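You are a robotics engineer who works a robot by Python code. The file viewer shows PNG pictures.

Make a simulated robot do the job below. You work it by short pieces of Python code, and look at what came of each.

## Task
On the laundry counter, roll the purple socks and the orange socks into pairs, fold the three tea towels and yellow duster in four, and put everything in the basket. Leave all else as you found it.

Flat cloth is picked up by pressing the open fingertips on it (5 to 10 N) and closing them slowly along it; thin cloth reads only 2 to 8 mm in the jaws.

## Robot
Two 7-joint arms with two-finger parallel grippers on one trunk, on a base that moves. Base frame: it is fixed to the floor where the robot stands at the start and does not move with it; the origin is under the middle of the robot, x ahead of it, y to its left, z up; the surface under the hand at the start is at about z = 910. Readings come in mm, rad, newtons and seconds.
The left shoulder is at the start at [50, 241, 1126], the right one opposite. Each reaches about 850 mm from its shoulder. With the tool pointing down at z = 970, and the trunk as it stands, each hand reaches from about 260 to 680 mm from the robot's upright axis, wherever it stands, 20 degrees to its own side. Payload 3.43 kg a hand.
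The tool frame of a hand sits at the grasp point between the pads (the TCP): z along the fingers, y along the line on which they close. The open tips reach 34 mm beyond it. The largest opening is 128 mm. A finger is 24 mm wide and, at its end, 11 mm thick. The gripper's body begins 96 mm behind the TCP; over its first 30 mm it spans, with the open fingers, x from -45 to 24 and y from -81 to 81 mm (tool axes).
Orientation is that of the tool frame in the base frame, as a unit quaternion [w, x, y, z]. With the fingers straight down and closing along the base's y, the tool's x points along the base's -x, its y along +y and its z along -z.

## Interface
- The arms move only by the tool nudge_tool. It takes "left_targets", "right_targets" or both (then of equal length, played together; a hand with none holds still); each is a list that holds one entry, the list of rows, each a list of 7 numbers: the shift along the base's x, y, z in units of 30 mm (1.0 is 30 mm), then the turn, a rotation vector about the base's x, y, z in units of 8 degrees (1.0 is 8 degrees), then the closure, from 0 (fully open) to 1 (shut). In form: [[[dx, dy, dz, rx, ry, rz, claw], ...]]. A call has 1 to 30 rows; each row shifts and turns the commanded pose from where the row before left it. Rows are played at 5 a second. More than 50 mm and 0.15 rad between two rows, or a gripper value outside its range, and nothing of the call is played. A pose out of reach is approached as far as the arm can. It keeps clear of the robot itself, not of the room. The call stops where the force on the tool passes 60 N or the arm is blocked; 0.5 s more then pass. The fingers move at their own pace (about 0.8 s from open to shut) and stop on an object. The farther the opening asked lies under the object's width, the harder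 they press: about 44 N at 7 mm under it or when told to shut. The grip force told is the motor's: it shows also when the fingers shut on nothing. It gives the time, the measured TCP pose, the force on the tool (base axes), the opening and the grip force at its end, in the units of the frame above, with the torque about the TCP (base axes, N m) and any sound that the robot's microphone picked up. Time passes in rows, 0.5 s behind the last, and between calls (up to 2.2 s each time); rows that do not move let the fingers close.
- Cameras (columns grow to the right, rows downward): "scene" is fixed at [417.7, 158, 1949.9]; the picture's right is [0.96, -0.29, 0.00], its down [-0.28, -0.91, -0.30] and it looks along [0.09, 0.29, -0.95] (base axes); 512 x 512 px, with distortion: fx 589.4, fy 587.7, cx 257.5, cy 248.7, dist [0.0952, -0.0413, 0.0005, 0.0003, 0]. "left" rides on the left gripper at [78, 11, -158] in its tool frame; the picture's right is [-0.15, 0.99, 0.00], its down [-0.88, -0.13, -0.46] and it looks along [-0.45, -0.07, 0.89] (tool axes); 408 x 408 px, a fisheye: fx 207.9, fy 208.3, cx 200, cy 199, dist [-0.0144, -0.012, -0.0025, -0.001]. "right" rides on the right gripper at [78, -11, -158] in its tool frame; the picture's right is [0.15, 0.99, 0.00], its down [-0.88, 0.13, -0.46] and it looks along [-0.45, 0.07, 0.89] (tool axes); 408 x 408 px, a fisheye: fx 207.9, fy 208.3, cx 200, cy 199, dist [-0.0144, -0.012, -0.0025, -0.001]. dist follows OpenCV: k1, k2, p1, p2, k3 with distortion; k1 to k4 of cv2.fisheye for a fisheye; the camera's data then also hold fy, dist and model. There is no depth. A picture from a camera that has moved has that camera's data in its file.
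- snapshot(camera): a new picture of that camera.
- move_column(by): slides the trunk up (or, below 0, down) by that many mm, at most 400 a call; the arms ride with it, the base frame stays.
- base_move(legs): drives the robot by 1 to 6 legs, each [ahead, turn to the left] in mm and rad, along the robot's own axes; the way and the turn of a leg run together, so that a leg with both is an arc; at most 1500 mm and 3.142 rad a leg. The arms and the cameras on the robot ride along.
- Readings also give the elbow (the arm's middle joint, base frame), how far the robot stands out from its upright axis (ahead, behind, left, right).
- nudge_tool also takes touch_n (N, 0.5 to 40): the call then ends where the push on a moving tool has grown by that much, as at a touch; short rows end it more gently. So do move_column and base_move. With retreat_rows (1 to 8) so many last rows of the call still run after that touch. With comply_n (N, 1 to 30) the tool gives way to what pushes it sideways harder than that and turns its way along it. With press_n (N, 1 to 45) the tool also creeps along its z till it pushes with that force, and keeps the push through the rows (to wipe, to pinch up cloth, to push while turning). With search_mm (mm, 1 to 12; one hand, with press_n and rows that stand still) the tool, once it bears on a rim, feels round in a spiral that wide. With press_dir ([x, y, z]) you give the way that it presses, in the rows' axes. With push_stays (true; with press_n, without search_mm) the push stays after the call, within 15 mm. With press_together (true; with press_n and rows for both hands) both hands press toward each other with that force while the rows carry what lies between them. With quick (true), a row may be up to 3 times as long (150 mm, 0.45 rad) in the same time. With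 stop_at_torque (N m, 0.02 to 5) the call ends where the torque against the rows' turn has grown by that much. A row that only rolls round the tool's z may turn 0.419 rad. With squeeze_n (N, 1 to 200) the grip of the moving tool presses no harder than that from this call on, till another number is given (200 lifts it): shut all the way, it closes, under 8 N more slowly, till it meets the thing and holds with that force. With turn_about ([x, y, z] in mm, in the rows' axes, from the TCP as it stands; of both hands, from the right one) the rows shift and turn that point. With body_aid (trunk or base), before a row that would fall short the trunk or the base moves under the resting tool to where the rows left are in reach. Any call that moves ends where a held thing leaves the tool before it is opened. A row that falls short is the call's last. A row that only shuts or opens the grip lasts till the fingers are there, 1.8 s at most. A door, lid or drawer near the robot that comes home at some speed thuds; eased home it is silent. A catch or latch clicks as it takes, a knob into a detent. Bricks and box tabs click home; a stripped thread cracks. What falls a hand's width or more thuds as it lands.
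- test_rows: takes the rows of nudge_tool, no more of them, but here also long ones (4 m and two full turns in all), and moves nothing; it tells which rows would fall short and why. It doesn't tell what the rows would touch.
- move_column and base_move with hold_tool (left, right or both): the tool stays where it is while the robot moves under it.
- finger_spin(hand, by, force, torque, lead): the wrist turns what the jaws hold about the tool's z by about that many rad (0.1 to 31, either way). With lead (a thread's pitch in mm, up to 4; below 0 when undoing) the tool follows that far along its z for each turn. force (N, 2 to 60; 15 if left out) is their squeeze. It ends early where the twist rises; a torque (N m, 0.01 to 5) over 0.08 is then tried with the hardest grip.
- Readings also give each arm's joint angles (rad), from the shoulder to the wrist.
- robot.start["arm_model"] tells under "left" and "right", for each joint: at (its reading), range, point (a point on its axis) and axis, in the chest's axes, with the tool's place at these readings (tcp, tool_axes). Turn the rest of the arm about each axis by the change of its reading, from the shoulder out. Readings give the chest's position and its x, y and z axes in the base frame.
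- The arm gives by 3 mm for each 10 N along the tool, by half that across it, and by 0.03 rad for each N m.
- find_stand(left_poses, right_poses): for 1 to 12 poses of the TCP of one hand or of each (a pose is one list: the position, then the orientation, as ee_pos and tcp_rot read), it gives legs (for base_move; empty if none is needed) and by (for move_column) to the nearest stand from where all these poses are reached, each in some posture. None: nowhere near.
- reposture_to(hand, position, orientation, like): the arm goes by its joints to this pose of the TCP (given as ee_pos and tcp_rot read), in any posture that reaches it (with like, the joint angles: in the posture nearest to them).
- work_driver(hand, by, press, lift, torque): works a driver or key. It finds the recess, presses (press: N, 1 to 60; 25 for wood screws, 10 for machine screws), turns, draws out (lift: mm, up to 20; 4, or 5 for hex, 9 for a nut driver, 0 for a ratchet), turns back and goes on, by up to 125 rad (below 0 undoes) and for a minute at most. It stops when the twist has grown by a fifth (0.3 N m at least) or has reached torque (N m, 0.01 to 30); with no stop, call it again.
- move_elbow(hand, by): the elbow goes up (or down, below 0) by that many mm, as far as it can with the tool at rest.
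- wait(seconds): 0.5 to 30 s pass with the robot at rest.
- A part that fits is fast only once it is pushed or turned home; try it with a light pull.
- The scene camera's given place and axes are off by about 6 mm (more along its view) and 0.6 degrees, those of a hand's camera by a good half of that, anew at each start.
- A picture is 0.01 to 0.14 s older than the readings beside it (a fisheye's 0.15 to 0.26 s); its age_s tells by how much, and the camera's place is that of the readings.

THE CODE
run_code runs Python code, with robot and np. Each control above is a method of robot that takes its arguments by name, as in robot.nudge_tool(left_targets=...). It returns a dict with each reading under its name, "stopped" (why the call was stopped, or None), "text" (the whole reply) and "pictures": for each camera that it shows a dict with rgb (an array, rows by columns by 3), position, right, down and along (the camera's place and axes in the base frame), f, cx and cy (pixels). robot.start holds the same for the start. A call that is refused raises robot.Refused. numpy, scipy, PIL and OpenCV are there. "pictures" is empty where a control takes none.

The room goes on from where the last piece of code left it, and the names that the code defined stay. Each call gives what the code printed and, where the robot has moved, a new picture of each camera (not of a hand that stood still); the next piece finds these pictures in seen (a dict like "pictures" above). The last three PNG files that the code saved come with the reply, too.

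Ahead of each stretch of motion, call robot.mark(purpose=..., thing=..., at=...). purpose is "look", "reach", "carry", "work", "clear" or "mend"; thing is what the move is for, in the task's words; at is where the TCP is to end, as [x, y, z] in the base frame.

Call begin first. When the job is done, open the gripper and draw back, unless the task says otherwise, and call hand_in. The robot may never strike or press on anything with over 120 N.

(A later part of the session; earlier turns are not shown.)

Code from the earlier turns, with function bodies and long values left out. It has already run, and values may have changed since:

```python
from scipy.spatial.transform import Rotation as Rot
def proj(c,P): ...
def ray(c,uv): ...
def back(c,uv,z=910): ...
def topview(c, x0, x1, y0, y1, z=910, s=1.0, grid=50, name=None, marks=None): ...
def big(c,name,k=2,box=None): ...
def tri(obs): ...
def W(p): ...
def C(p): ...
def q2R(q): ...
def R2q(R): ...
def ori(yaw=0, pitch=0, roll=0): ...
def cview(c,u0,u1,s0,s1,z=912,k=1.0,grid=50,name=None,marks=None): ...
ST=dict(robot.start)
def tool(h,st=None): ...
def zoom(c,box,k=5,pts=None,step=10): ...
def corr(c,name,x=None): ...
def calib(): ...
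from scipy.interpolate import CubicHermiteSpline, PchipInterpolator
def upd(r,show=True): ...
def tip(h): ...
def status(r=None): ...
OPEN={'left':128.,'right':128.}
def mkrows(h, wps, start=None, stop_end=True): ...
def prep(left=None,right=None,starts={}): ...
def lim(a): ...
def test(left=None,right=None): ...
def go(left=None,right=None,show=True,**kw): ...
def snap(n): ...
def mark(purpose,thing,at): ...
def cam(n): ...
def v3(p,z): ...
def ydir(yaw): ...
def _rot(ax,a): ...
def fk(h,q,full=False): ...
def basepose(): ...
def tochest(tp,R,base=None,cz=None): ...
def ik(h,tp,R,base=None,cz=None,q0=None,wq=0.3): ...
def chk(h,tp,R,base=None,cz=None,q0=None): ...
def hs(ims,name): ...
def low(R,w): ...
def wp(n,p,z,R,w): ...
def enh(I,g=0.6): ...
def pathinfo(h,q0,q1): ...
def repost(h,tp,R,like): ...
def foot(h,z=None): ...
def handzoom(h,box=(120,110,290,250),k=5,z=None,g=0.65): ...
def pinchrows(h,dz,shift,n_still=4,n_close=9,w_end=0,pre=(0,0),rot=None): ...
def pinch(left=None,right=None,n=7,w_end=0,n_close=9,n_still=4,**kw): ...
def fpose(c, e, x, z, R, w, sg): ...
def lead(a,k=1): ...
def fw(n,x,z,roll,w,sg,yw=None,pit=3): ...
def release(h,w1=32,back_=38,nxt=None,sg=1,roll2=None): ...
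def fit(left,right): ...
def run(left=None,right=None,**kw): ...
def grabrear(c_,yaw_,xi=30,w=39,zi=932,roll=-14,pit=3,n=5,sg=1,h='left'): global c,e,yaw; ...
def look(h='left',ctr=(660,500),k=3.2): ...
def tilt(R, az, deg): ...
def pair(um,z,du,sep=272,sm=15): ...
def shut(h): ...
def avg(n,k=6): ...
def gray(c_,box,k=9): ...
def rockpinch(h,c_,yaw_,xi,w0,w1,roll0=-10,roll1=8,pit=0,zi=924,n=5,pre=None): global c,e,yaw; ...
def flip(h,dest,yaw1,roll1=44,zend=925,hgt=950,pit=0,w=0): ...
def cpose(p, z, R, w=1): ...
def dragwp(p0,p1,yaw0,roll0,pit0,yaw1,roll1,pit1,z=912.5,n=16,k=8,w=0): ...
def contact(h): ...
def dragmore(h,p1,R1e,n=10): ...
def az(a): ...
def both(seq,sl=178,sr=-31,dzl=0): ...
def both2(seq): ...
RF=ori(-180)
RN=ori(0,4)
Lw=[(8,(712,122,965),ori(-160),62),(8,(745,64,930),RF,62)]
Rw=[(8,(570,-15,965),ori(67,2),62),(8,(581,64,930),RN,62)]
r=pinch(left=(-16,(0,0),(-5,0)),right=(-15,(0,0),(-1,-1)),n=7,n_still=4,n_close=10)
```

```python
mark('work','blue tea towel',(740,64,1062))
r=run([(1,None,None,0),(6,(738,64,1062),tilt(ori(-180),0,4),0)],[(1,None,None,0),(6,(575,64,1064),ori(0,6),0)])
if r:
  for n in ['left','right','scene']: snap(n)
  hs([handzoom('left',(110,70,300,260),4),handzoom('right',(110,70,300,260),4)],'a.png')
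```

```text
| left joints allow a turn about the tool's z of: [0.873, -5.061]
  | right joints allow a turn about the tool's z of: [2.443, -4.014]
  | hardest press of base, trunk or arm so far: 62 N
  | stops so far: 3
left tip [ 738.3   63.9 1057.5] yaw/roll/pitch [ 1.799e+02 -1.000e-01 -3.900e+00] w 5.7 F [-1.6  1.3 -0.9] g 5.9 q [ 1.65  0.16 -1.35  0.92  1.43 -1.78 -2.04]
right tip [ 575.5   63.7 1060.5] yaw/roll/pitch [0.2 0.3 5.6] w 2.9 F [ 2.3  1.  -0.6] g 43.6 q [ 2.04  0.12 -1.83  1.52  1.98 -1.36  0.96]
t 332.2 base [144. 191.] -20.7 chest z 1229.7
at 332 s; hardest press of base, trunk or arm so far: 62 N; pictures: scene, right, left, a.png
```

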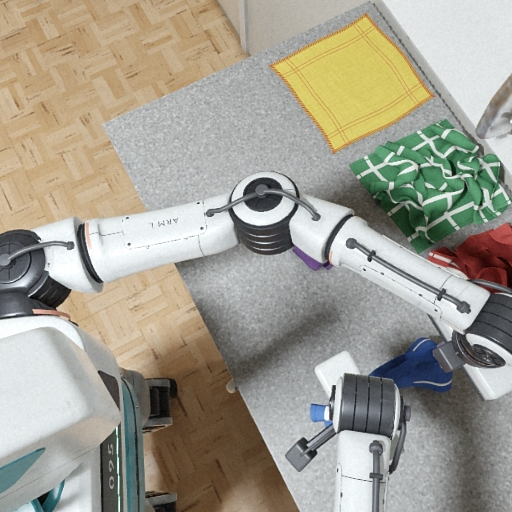

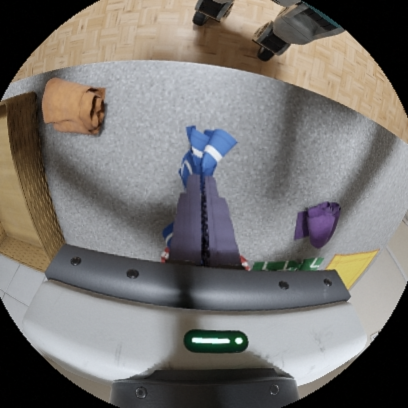

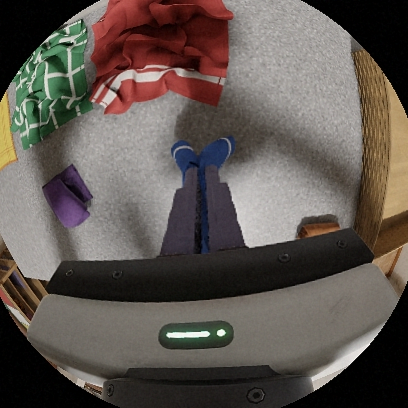

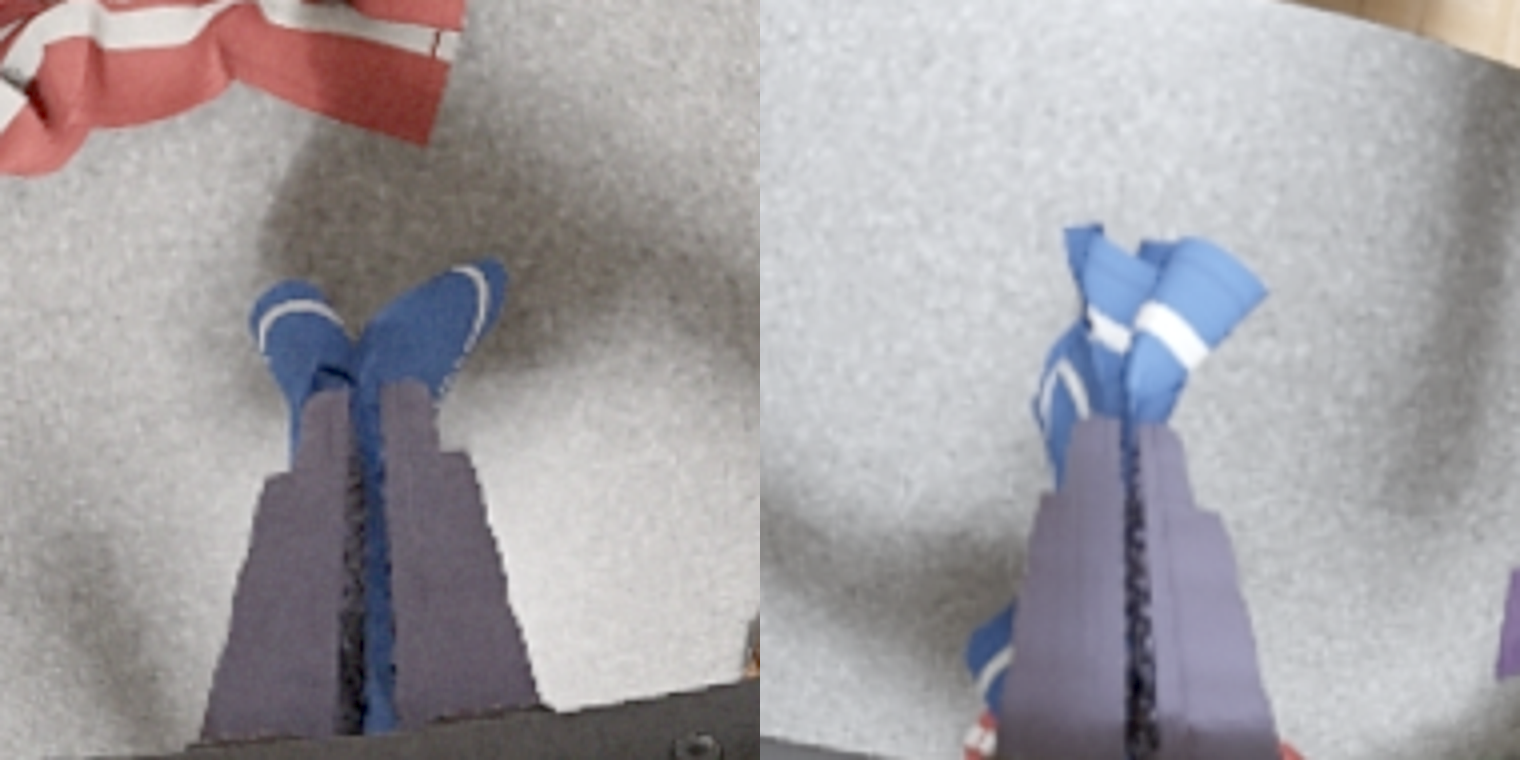

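```python
def pairwp(seq,d,yl,yr,w=0,dzr=0):
    # seq: (rows, centre u, s, z, angle of line right->left hand (0 = +u), lean azimuth, lean)
    Lw=[];Rw=[]
    for n,u,s,z,a,la,lt in seq:
        c_=np.array([u,s]); Lw.append((n,v3(c_+d/2*az(a),z),tilt(ori(yl+a),la,lt),w)); Rw.append((n,v3(c_-d/2*az(a),z+dzr),tilt(ori(yr+a),la,lt),w))
    return Lw,Rw
seq=[(3,672,40,1064,18,0,6),(3,705,-10,1064,42,0,14),(3,745,-65,1062,67,0,24),(4,795,-104,1056,90,0,35),
     (2,768,-104,1036,90,0,35),(2,722,-104,1016,90,0,34),(2,684,-104,985,90,0,33),(2,656,-104,950,90,0,33),(3,640,-104,925,90,0,33)]
Lw,Rw=pairwp(seq,163,-180,0)
for i in (1,2,3,8): chk('left',Lw[i][1],Lw[i][2]);chk('right',Rw[i][1],Rw[i][2])
print(low(Lw[-1][2],5))
mark('work','blue tea towel',Lw[-1][1])
r=run(Lw,Rw)
if r:
  for n in ['left','right','scene']: snap(n)
  hs([enh(cview(cam(n),560,860,-290,60,z=916,k=1.7),0.8) for n in ['left','right','scene']],'a.png')
```

```text
left [ 766.   45. 1064.] base None q [ 1.65  0.13 -1.36  0.95  1.28 -1.7  -1.26] err 0.0
right [ 644.  -65. 1064.] base None q [ 1.97  0.36 -1.85  1.45  1.81 -1.3  -0.04] err 0.0
left [ 777.   10. 1062.] base None q [ 1.61  0.06 -1.35  0.98  1.08 -1.65 -0.74] err 0.0
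right [ 713. -140. 1062.] base None q [ 1.91  0.42 -1.88  1.29  1.72 -1.13 -0.67] err 0.0
left [ 795.  -22. 1056.] base None q [ 1.65 -0.02 -1.54  0.97  1.03 -1.5  -0.22] err 0.0
right [ 795. -186. 1056.] base None q [ 1.8   0.36 -1.87  1.01  1.69 -0.92 -1.26] err 0.0
left [640. -22. 925.] base None q [ 1.32 -0.   -1.53  1.47  0.75 -1.72  0.21] err 0.0
right [ 640. -186.  925.] base None q [ 1.99  0.62 -2.42  1.77  1.24 -0.52 -0.55] err 0.0
6.263348902672815
  | left joints allow a turn about the tool's z of: [3.491, -3.491]
  | right joints allow a turn about the tool's z of: [4.014, -2.443]
  | hardest press of base, trunk or arm so far: 62 N
  | stops so far: 3
left tip [640.  -22.6 926.3] yaw/roll/pitch [-90.4  33.5  -0.2] w 3.6 F [ 0.2 -0.6  1.6] g 44.0 q [ 1.4  -0.   -1.63  1.48  0.84 -1.66  0.26]
right tip [ 640.  -185.1  927.4] yaw/roll/pitch [ 90.4 -33.4  -0.1] w 2.9 F [0.3 1.9 4.1] g 43.7 q [ 1.69  0.8  -1.98  1.78  1.14 -0.79 -0.73]
t 338.2 base [144. 191.] -20.7 chest z 1229.7
at 338 s; hardest press of base, trunk or arm so far: 62 N; pictures: scene, right, left, a.png
```

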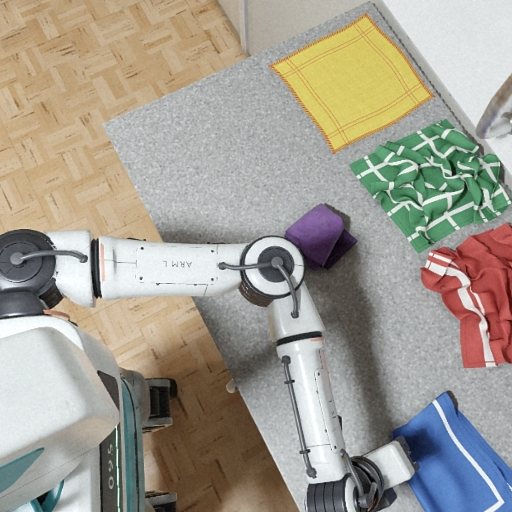

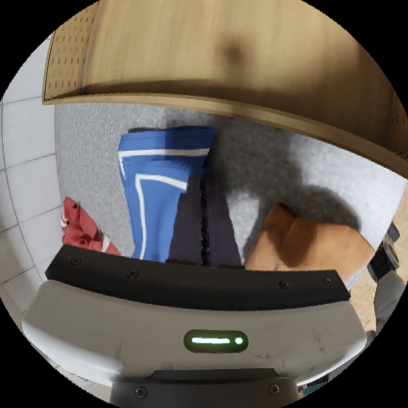

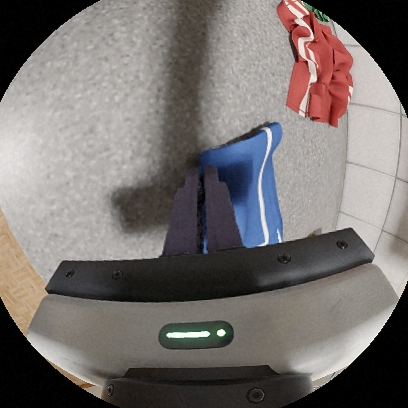

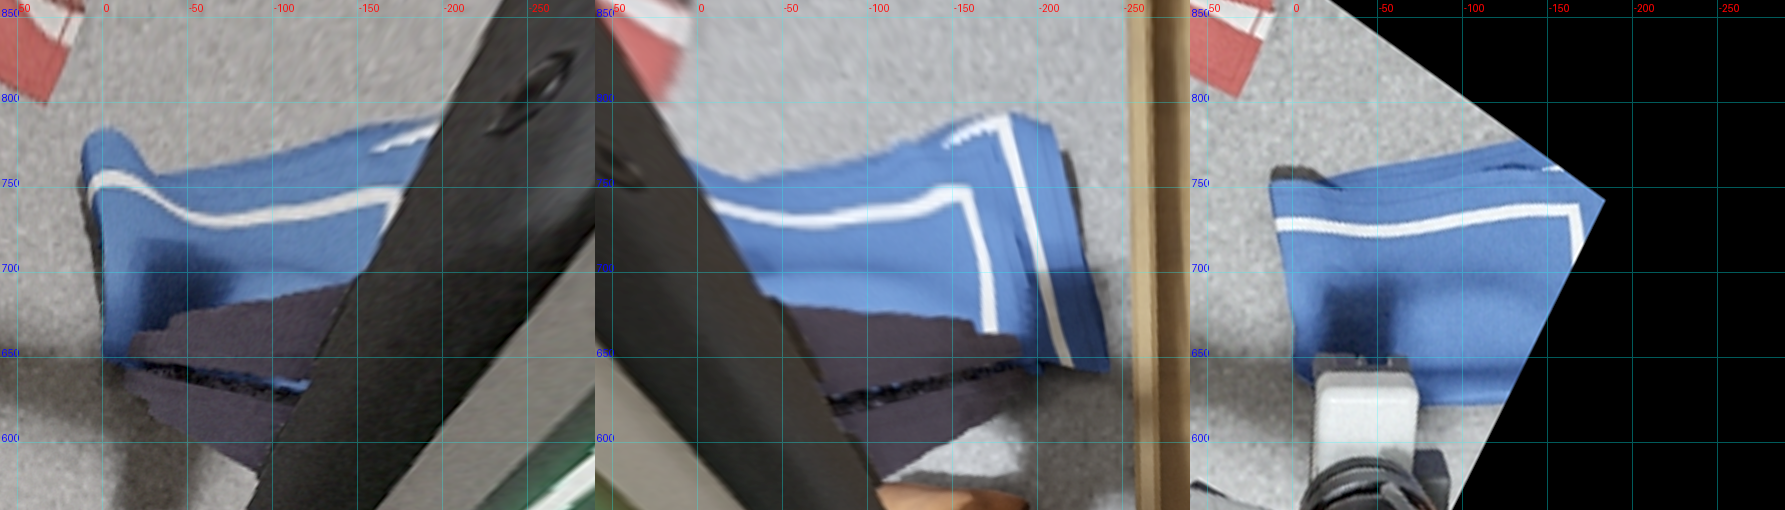

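```python
mark('clear','blue tea towel',(600,-22,990))
def rel(h,w1=26,back_=70,sg=1):
    t0_=tip(h); R_=tool(h)[1]; w0=ST[h+'_grip_width']
    ty=C(R_.apply([0,1,0])); tz=C(R_.apply([0,0,1]))
    a1=t0_+sg*(w1-w0)/2*ty+[0,0,1]; a2=a1-back_*tz
    OPEN[h]=w0
    return [(4,a1,None,w1),(4,a2,None,w1+4)]
print(C(tool('left')[1].apply([0,1,0])),C(tool('right')[1].apply([0,1,0])))
r=run(rel('left',sg=1),rel('right',sg=-1),ld=1)
if r:
  for n in ['left','right','scene']: snap(n)
  hs([enh(cview(cam(n),560,860,-290,60,z=916,k=1.7),0.8) for n in ['left','right','scene']],'a.png')
```

```text
[ 0.83350191 -0.00548762  0.55248933] [-0.83448665 -0.00566357 -0.55099905]
  | left joints allow a turn about the tool's z of: [3.491, -2.793]
  | right joints allow a turn about the tool's z of: [3.84, -2.269]
  | hardest press of base, trunk or arm so far: 62 N
  | stops so far: 3
left tip [611.2 -22.4 991.2] yaw/roll/pitch [-90.   33.3   0.1] w 29.6 F [ 1.8  1.5 -0.5] g 0.0 q [ 1.49 -0.02 -1.54  1.57  0.94 -1.8   0.3 ]
right tip [ 610.7 -185.8  989.9] yaw/roll/pitch [ 90.4 -33.   -0.2] w 29.9 F [ 0.8 -1.1 -0.4] g 0.1 q [ 1.84  0.9  -1.95  1.92  1.26 -0.91 -0.77]
t 340.5 base [144. 191.] -20.7 chest z 1230.8
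at 341 s; hardest press of base, trunk or arm so far: 62 N; pictures: scene, right, left, a.png
```

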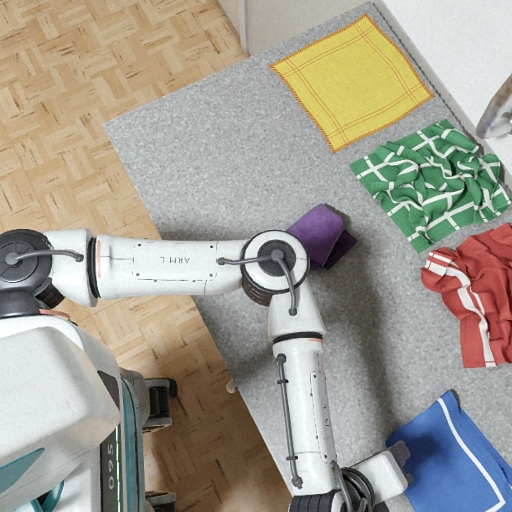

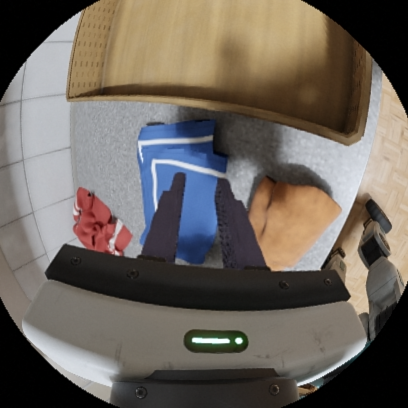

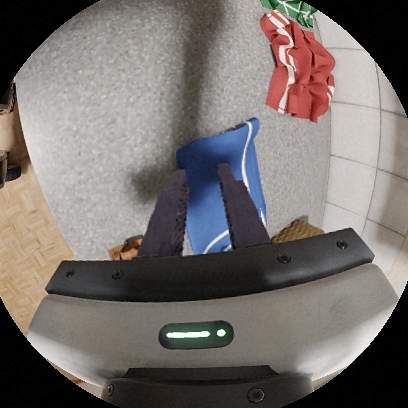

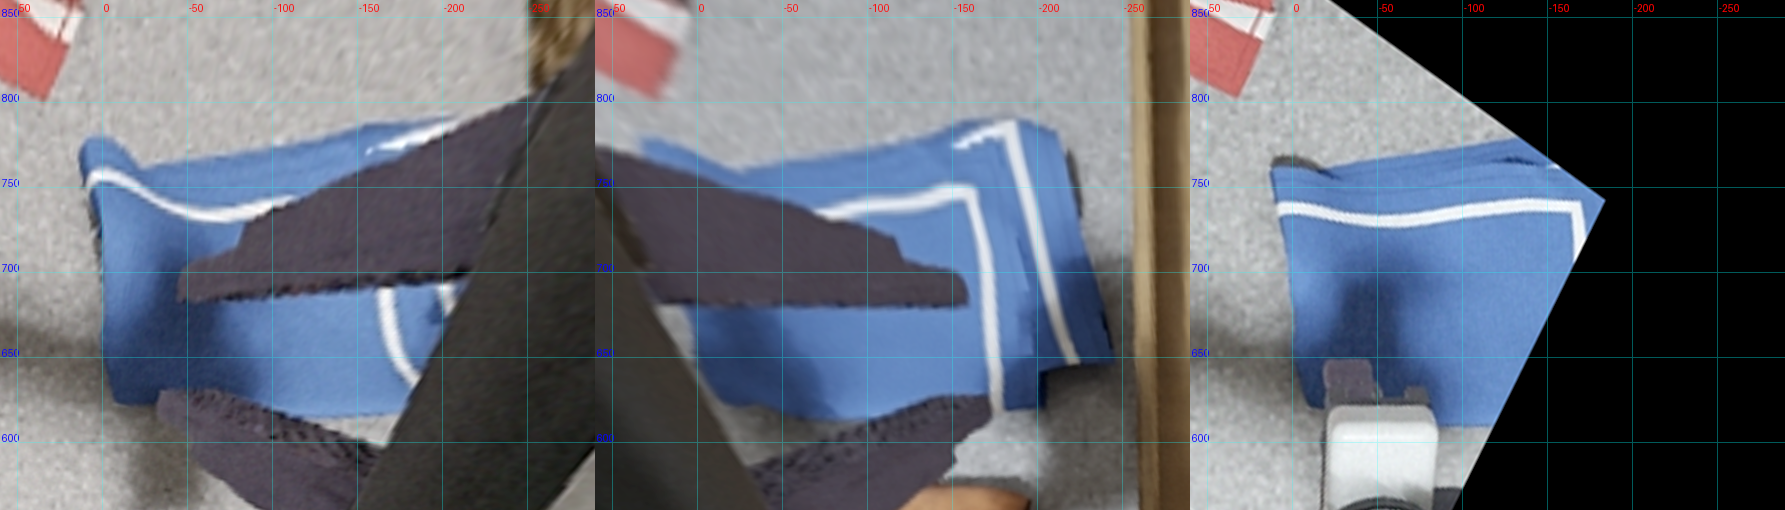

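```python
for n in ['left','right','scene']: avg(n,4)
hs([enh(zoom(cam('right'),(125,105,245,275),6,step=1000),0.75),enh(zoom(cam('left'),(165,100,285,270),6,step=1000),0.75)],'a.png')
hs([enh(cview(cam('scene'),760,1080,-30,490,z=915,k=2.4,grid=50),0.8)],'b.png')
```

```text
at 341 s; hardest press of base, trunk or arm so far: 62 N; pictures: a.png, b.png
```

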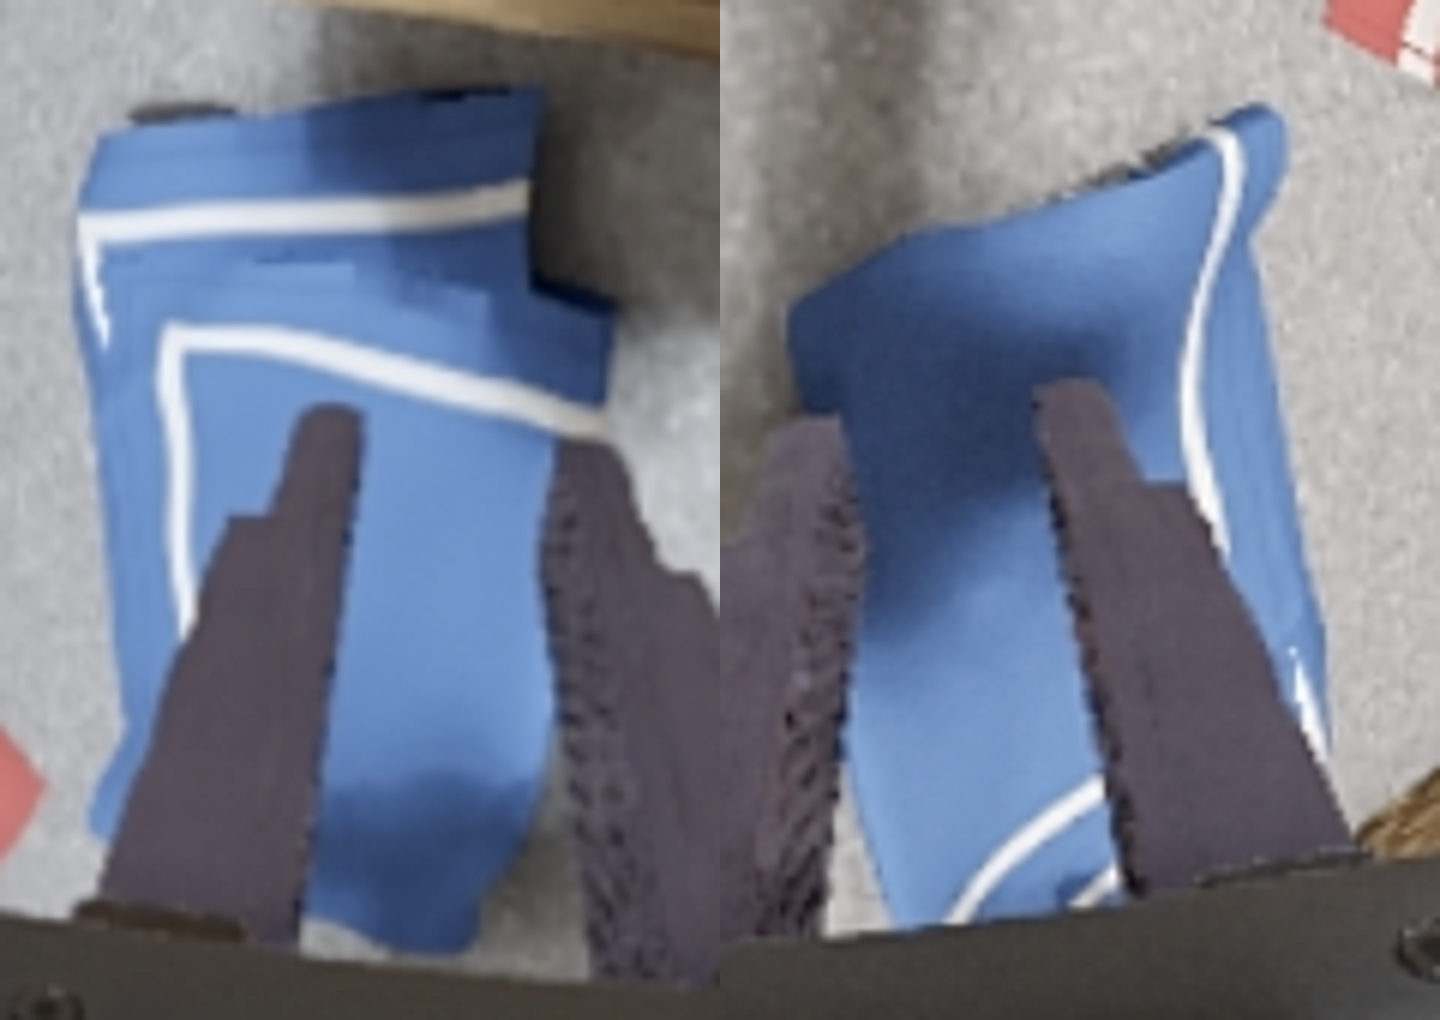

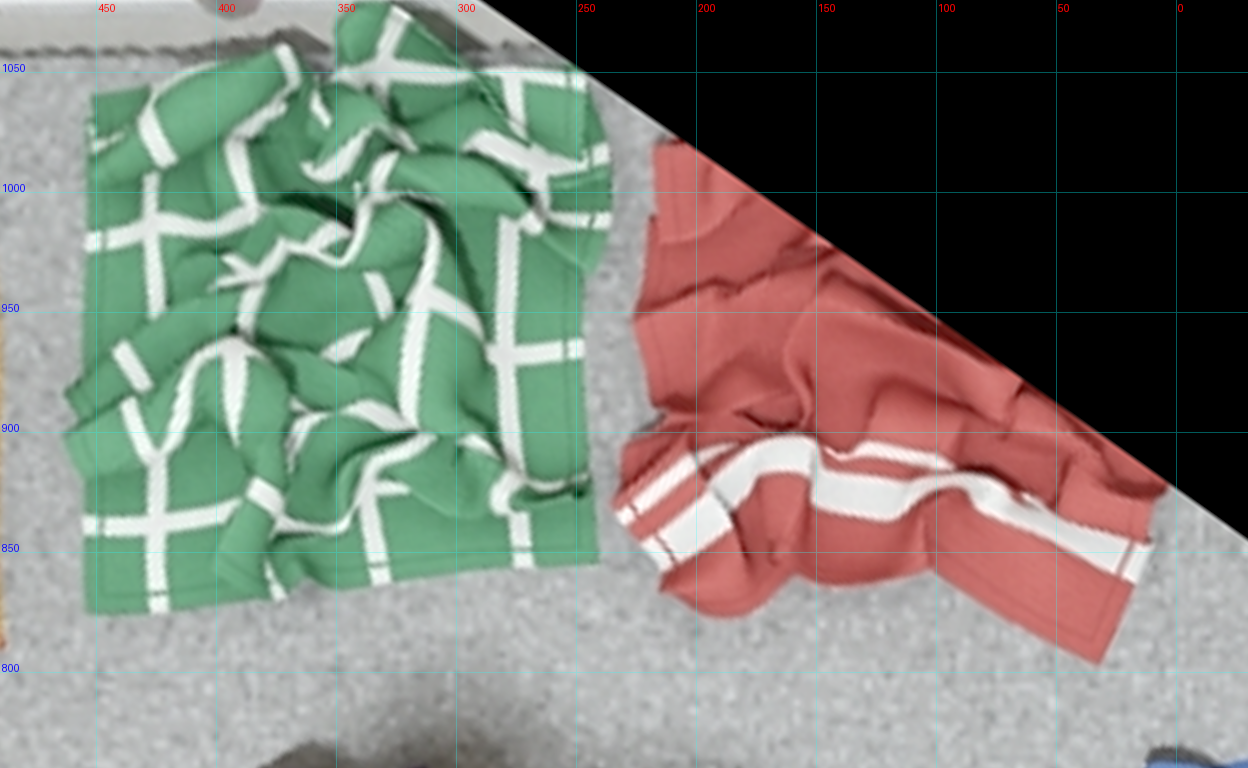

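```python
Lc=np.array([850,203.]);Rc_=np.array([828,42.])
mark('reach','red tea towel',v3(Lc,915))
upd(robot.base_move(legs=[[0,float(np.radians(15.7))]]),False)
RL=tilt(ori(-105),-8,28);RR=tilt(ori(95),5,26)
chk('left',cpose(Lc,912,RL),RL);chk('right',cpose(Rc_,912,RR),RR)
r=run([(7,cpose(Lc-[25,0],965,RL),RL,0)],[(7,cpose(Rc_-[12,0],945,RR),RR,0)])
if r:
  for n in ['left','right','scene']: avg(n,3)
  hs([handzoom('left',(130,70,310,240),5),handzoom('right',(110,80,290,250),5)],'a.png')
```

```text
left [858. 201. 917.] base None q [ 1.4   0.18 -1.5   0.93  1.07 -1.14 -0.9 ] err 0.0
right [837.  43. 916.] base None q [ 1.56  0.19 -1.85  0.94  1.45 -0.97 -0.91] err 0.0
  | left joints allow a turn about the tool's z of: [2.269, -4.363]
  | right joints allow a turn about the tool's z of: [3.84, -2.094]
  | hardest press of base, trunk or arm so far: 62 N
  | stops so far: 3
left tip [833.4 200.6 969.8] yaw/roll/pitch [-105.9   27.9   -3.9] w 0.0 F [-0.3  3.  -0.2] g 32.6 q [ 1.48  0.26 -1.49  1.15  1.09 -1.27 -0.79]
right tip [825.7  42.3 949.2] yaw/roll/pitch [ 95.3 -25.9  -0.2] w 0.0 F [ 0.2 -0.5 -0.7] g 34.2 q [ 1.65  0.25 -1.87  1.07  1.48 -1.   -0.85]
t 344.5 base [141. 188.] -5.3 chest z 1231.4
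at 345 s; hardest press of base, trunk or arm so far: 62 N; pictures: scene, right, left, a.png
```

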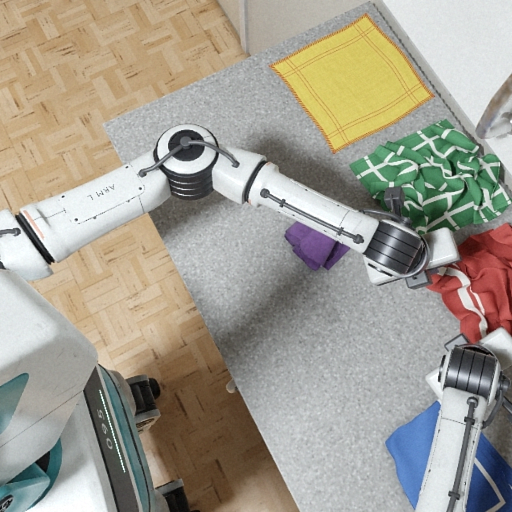

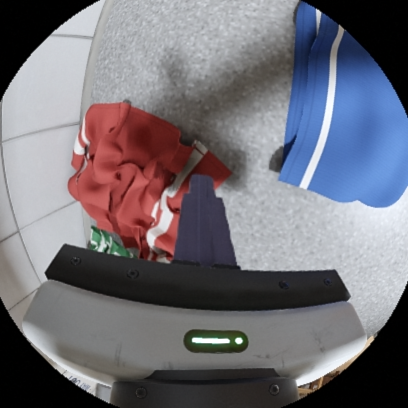

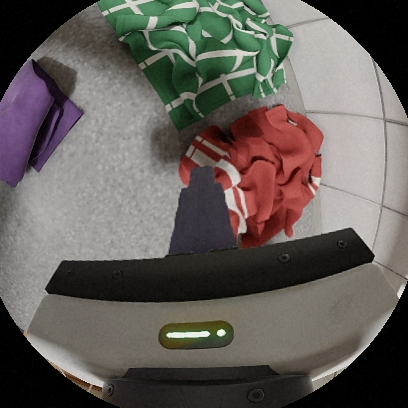

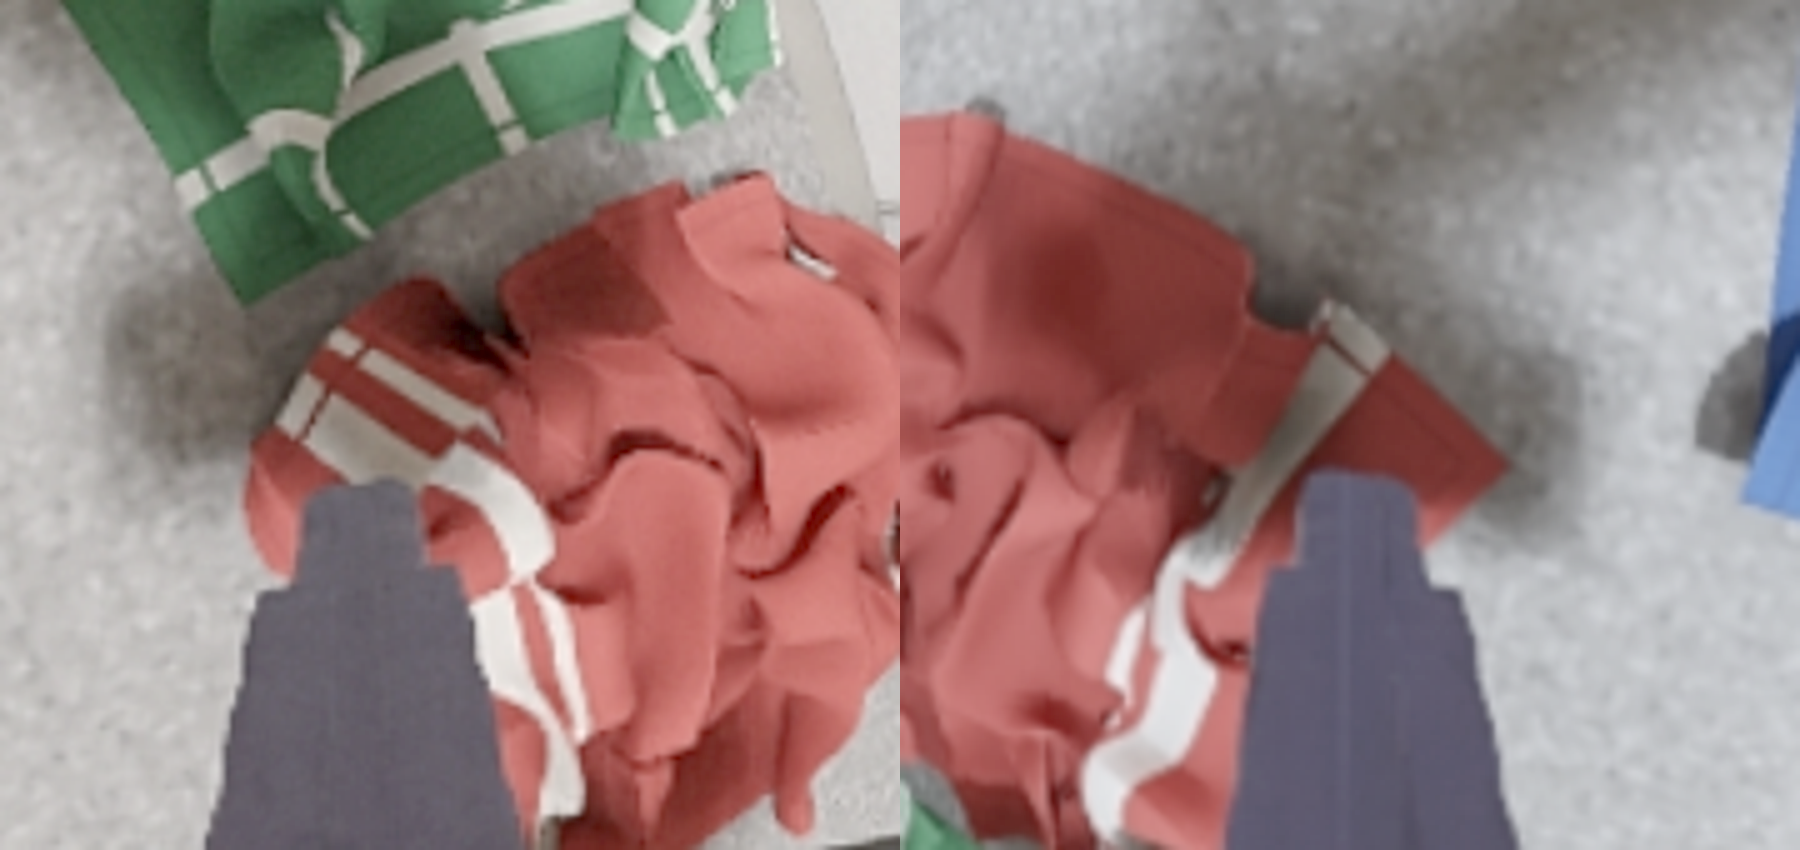

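```python
cs=cam('scene'); cl=cam('left')
uvs=proj(cs,W(np.array([[850,217,915.],[864,230,915.]])))
for a_,b_ in zip(uvs,[(188.6,151),(198.7,138.5)]):
    P_,res=tri([(cs,a_),(cl,b_)]); print(C(P_).round(1),res)
print(C(back(cam('right'),[(110+(1512-900)/5,80+466/5)],912)).round(1))
```

```text
[849.5 216.5 918.8] [0.9 0.9]
[859.3 227.5 933.8] [2.7 2.7]
[[807.1  31.  912. ]]
at 345 s; hardest press of base, trunk or arm so far: 62 N; pictures: none, as the robot has not moved
```

```python
def dragpath(pts,Rs,ns,z=912.5):
    # pts: contact points, Rs: orientations, ns: rows per leg
    out=[]; T=np.r_[0,np.cumsum(ns)]; Y=np.c_[np.array(pts,float),np.array([(R_*Rs[0].inv()).as_rotvec() for R_ in Rs])]
    dY=PchipInterpolator(T,Y).derivative()(T) if len(T)>2 else np.zeros_like(Y)
    m=(Y[1]-Y[0])/ns[0]; dY[0]=0.5*m; dY[-1]=0.5*(Y[-1]-Y[-2])/ns[-1]
    for y in CubicHermiteSpline(T,Y,dY)(np.arange(1,T[-1]+1)):
        R_=Rot.from_rotvec(y[2:])*Rs[0]; out.append((1,cpose(y[:2],z,R_),R_,0))
    return out
Lc=np.array([856,199.]);Rc_=np.array([830,42.])
mark('reach','red tea towel',v3(Lc,915))
run([(3,cpose(Lc,945,RL),RL,0),(3,cpose(Lc,917,RL),RL,0)],[(3,cpose(Rc_,932,RR),RR,0),(3,cpose(Rc_,916,RR),RR,0)],show=False)
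mark('work','red tea towel',(670,245,914))
RL1=tilt(ori(-105),-8,12);RR1=tilt(ori(95),5,12)
Lw=[(1,cpose(Lc,912.5,RL),RL,0),(3,None,None,0)]+dragpath([Lc,(670,243)],[RL,RL1],[13])
Rw=[(1,cpose(Rc_,912.5,RR),RR,0),(3,None,None,0)]+dragpath([Rc_,(642,42)],[RR,RR1],[13])
r=run(Lw,Rw,press_n=6,press_dir=[0,0,-1])
if r:
  for n in ['left','right','scene']: snap(n)
  hs([enh(cview(cam(n),580,1070,-40,340,z=914,k=1.5),0.8) for n in ['left','right','scene']],'a.png')
```

```text
| left joints allow a turn about the tool's z of: [2.443, -4.014]
  | right joints allow a turn about the tool's z of: [3.491, -2.443]
  | hardest press of base, trunk or arm so far: 62 N
  | stops so far: 3
left tip [680.  239.3 914.9] yaw/roll/pitch [-105.3   12.3   -1.1] w 0.0 F [2.1 1.7 5.9] g 32.4 q [ 1.38  0.48 -1.48  1.64  1.21 -1.48 -0.6 ]
right tip [652.8  42.6 913.6] yaw/roll/pitch [ 95.1 -12.6   0. ] w 0.0 F [2.3 0.5 5.8] g 33.9 q [ 1.67  0.49 -1.86  1.68  1.43 -1.2  -0.52]
t 350.0 base [141. 188.] -5.3 chest z 1230.5
at 350 s; hardest press of base, trunk or arm so far: 62 N; pictures: scene, right, left, a.png
```

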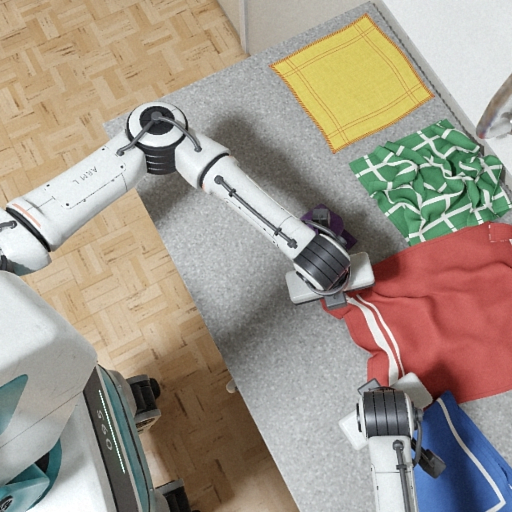

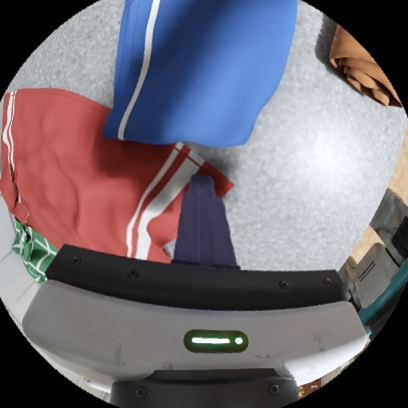

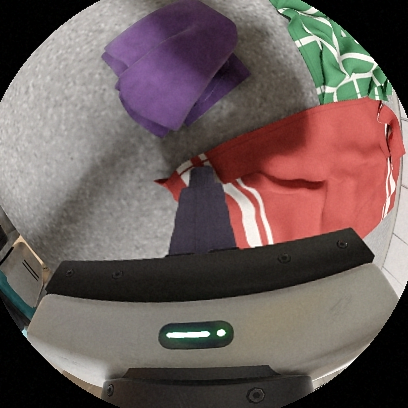

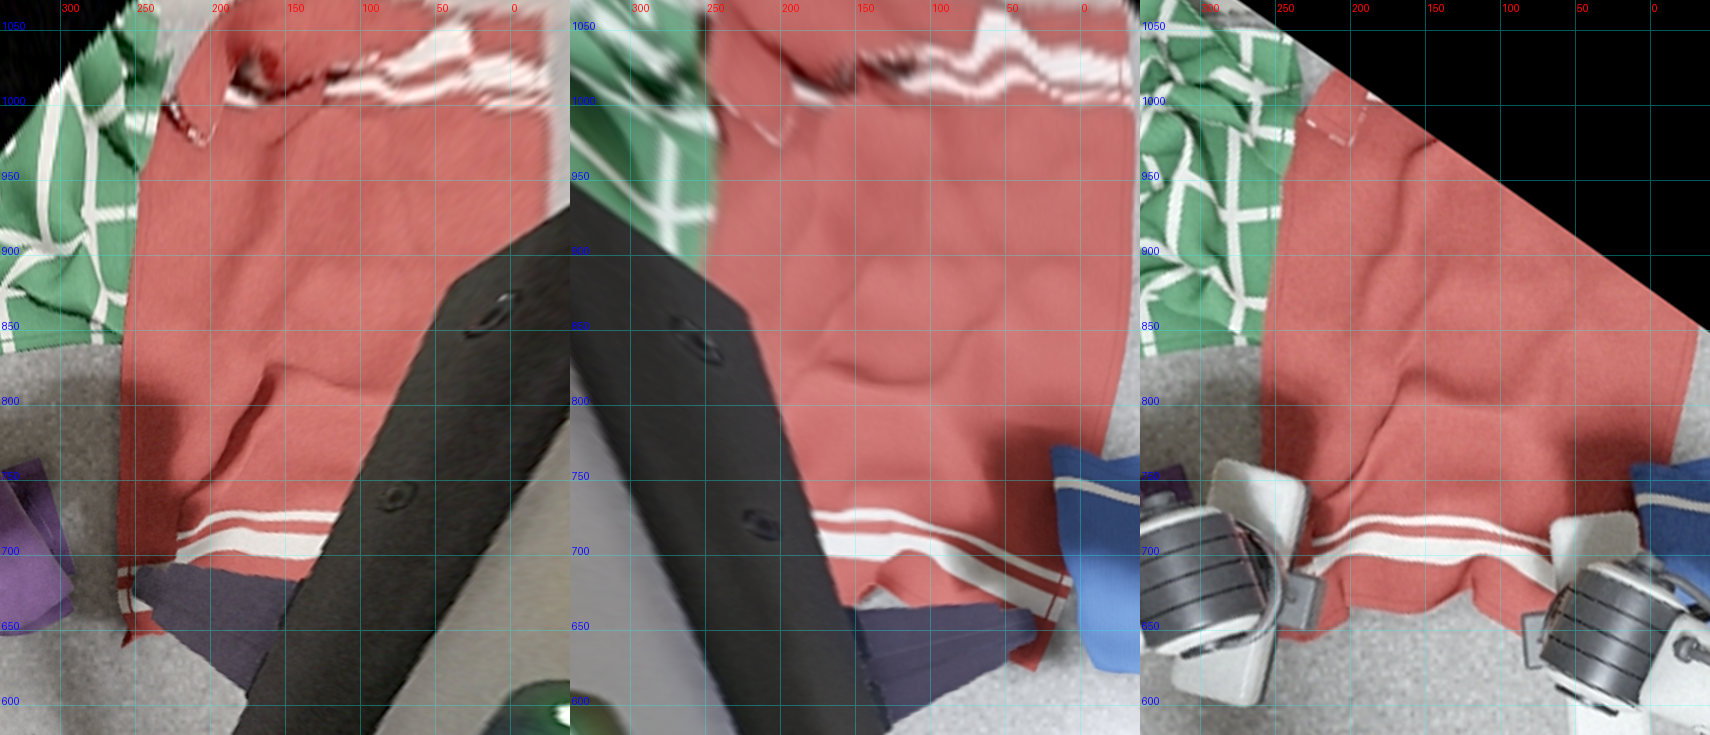

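```python
pl,zl=contact('left');pr,zr=contact('right');print(pl,zl,pr,zr)
RL2=tilt(ori(-105),-8,4);RR2=tilt(ori(95),5,4)
Lw=dragpath([pl,(615,255),(506,300)],[RL1,tilt(ori(-105),-8,9),RL2],[4,9],z=zl)
Rw=dragpath([pr,(590,44),(482,44)],[RR1,tilt(ori(95),5,9),RR2],[4,9],z=zr)
mark('work','red tea towel',(506,300,914))
r=run(Lw,Rw,press_n=6,press_dir=[0,0,-1])
if r:
  for n in ['left','right','scene']: snap(n)
  hs([enh(cview(cam(n),430,980,-40,350,z=913,k=1.5),0.8) for n in ['left','right','scene']],'a.png')
```

```text
[671.06894668 241.70577434] 912.6347130754469 [643.5328286   41.77605364] 911.5420989143548
  | left joints allow a turn about the tool's z of: [2.793, -3.316]
  | right joints allow a turn about the tool's z of: [3.142, -2.793]
  | hardest press of base, trunk or arm so far: 62 N
  | stops so far: 3
left tip [506.4 299.5 913.2] yaw/roll/pitch [-104.8    3.9   -0.5] w 0.0 F [ 0.7 -1.1  5.8] g 32.2 q [ 1.3   0.76 -1.46  2.24  1.3  -1.62 -0.28]
right tip [481.5  44.4 912.2] yaw/roll/pitch [94.9 -3.8 -0.1] w 0.0 F [1.9 1.2 6.1] g 33.9 q [ 1.67  0.63 -1.86  2.2   1.44 -1.33 -0.16]
t 353.2 base [141. 188.] -5.3 chest z 1230.5
at 353 s; hardest press of base, trunk or arm so far: 62 N; pictures: scene, right, left, a.png
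```

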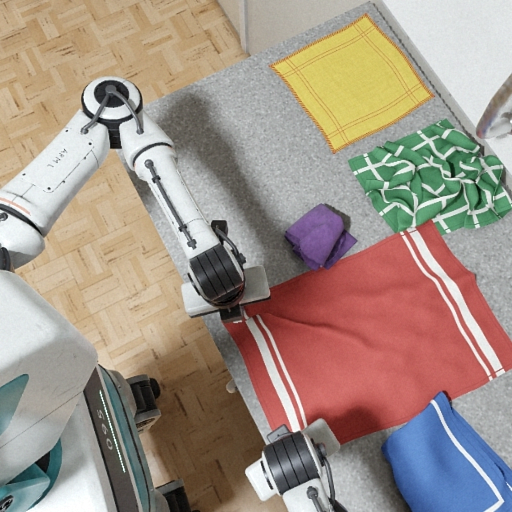

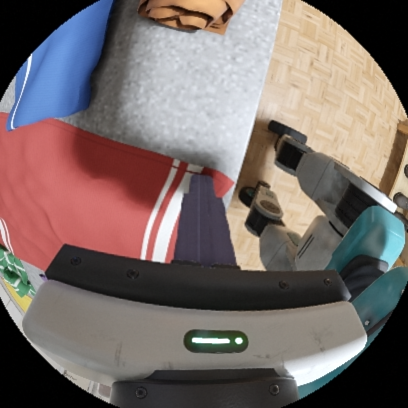

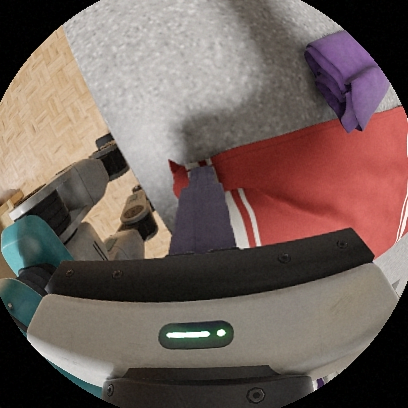

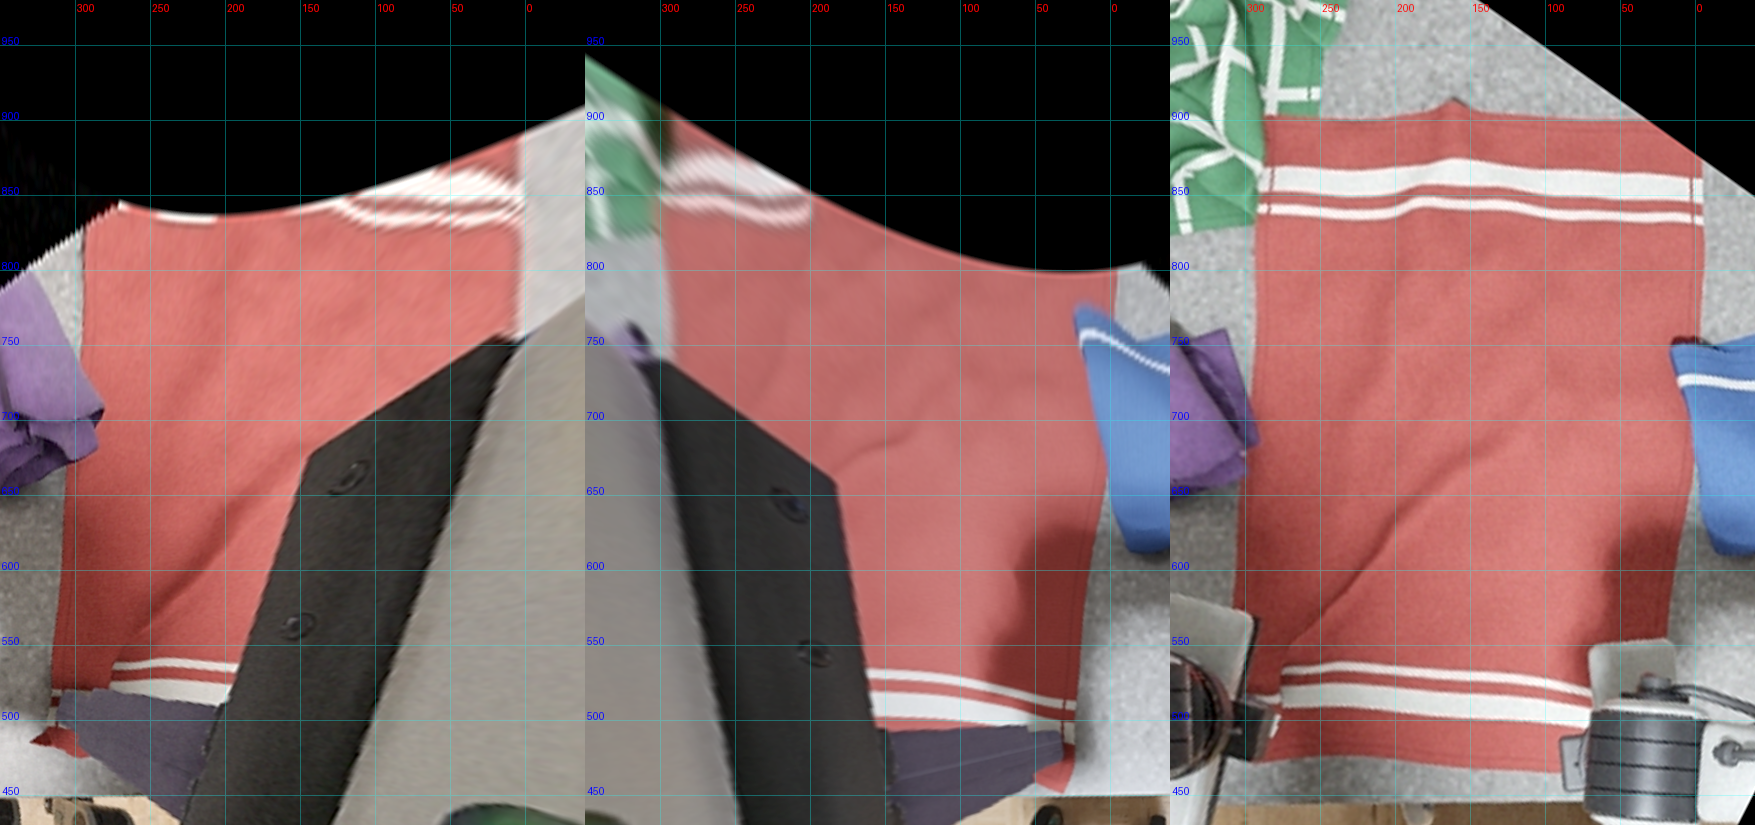

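```python
pl=np.array([678,272.]);pr=np.array([672,29.])
mark('reach','red tea towel',v3(pl,912))
tl,tr=tip('left'),tip('right')
r=run([(2,tl+[5,-2,22],None,0),(5,v3(pl-[25,2],962),ori(-93),58),(3,v3(pl,928),ori(-91),58)],[(2,tr+[5,0,22],None,0),(5,v3(pr-[25,-2],955),ori(91),58),(3,v3(pr,928),ori(89),58)])
if r:
  for n in ['left','right','scene']: snap(n)
  hs([enh(cview(cam(n),430,930,-40,350,z=913,k=1.5,marks=[pl,pr]),0.8) for n in ['left','right','scene']],'a.png')
```

```text
| left joints allow a turn about the tool's z of: [2.443, -3.665]
  | right joints allow a turn about the tool's z of: [3.665, -2.269]
  | hardest press of base, trunk or arm so far: 62 N
  | stops so far: 3
left tip [676.5 274.1 925.1] yaw/roll/pitch [-91.2  -0.4  -0.3] w 58.0 F [-1.3  1.1 -0.9] g 0.1 q [ 1.38  0.46 -1.39  1.42  1.39 -1.64 -0.56]
right tip [670.4  28.  925.5] yaw/roll/pitch [89.1  0.4 -0.2] w 57.7 F [0.3 0.9 1.3] g 0.1 q [ 1.62  0.37 -1.78  1.3   1.67 -1.41 -0.73]
t 355.6 base [141. 188.] -5.3 chest z 1232.3
at 356 s; hardest press of base, trunk or arm so far: 62 N; pictures: scene, right, left, a.png
```

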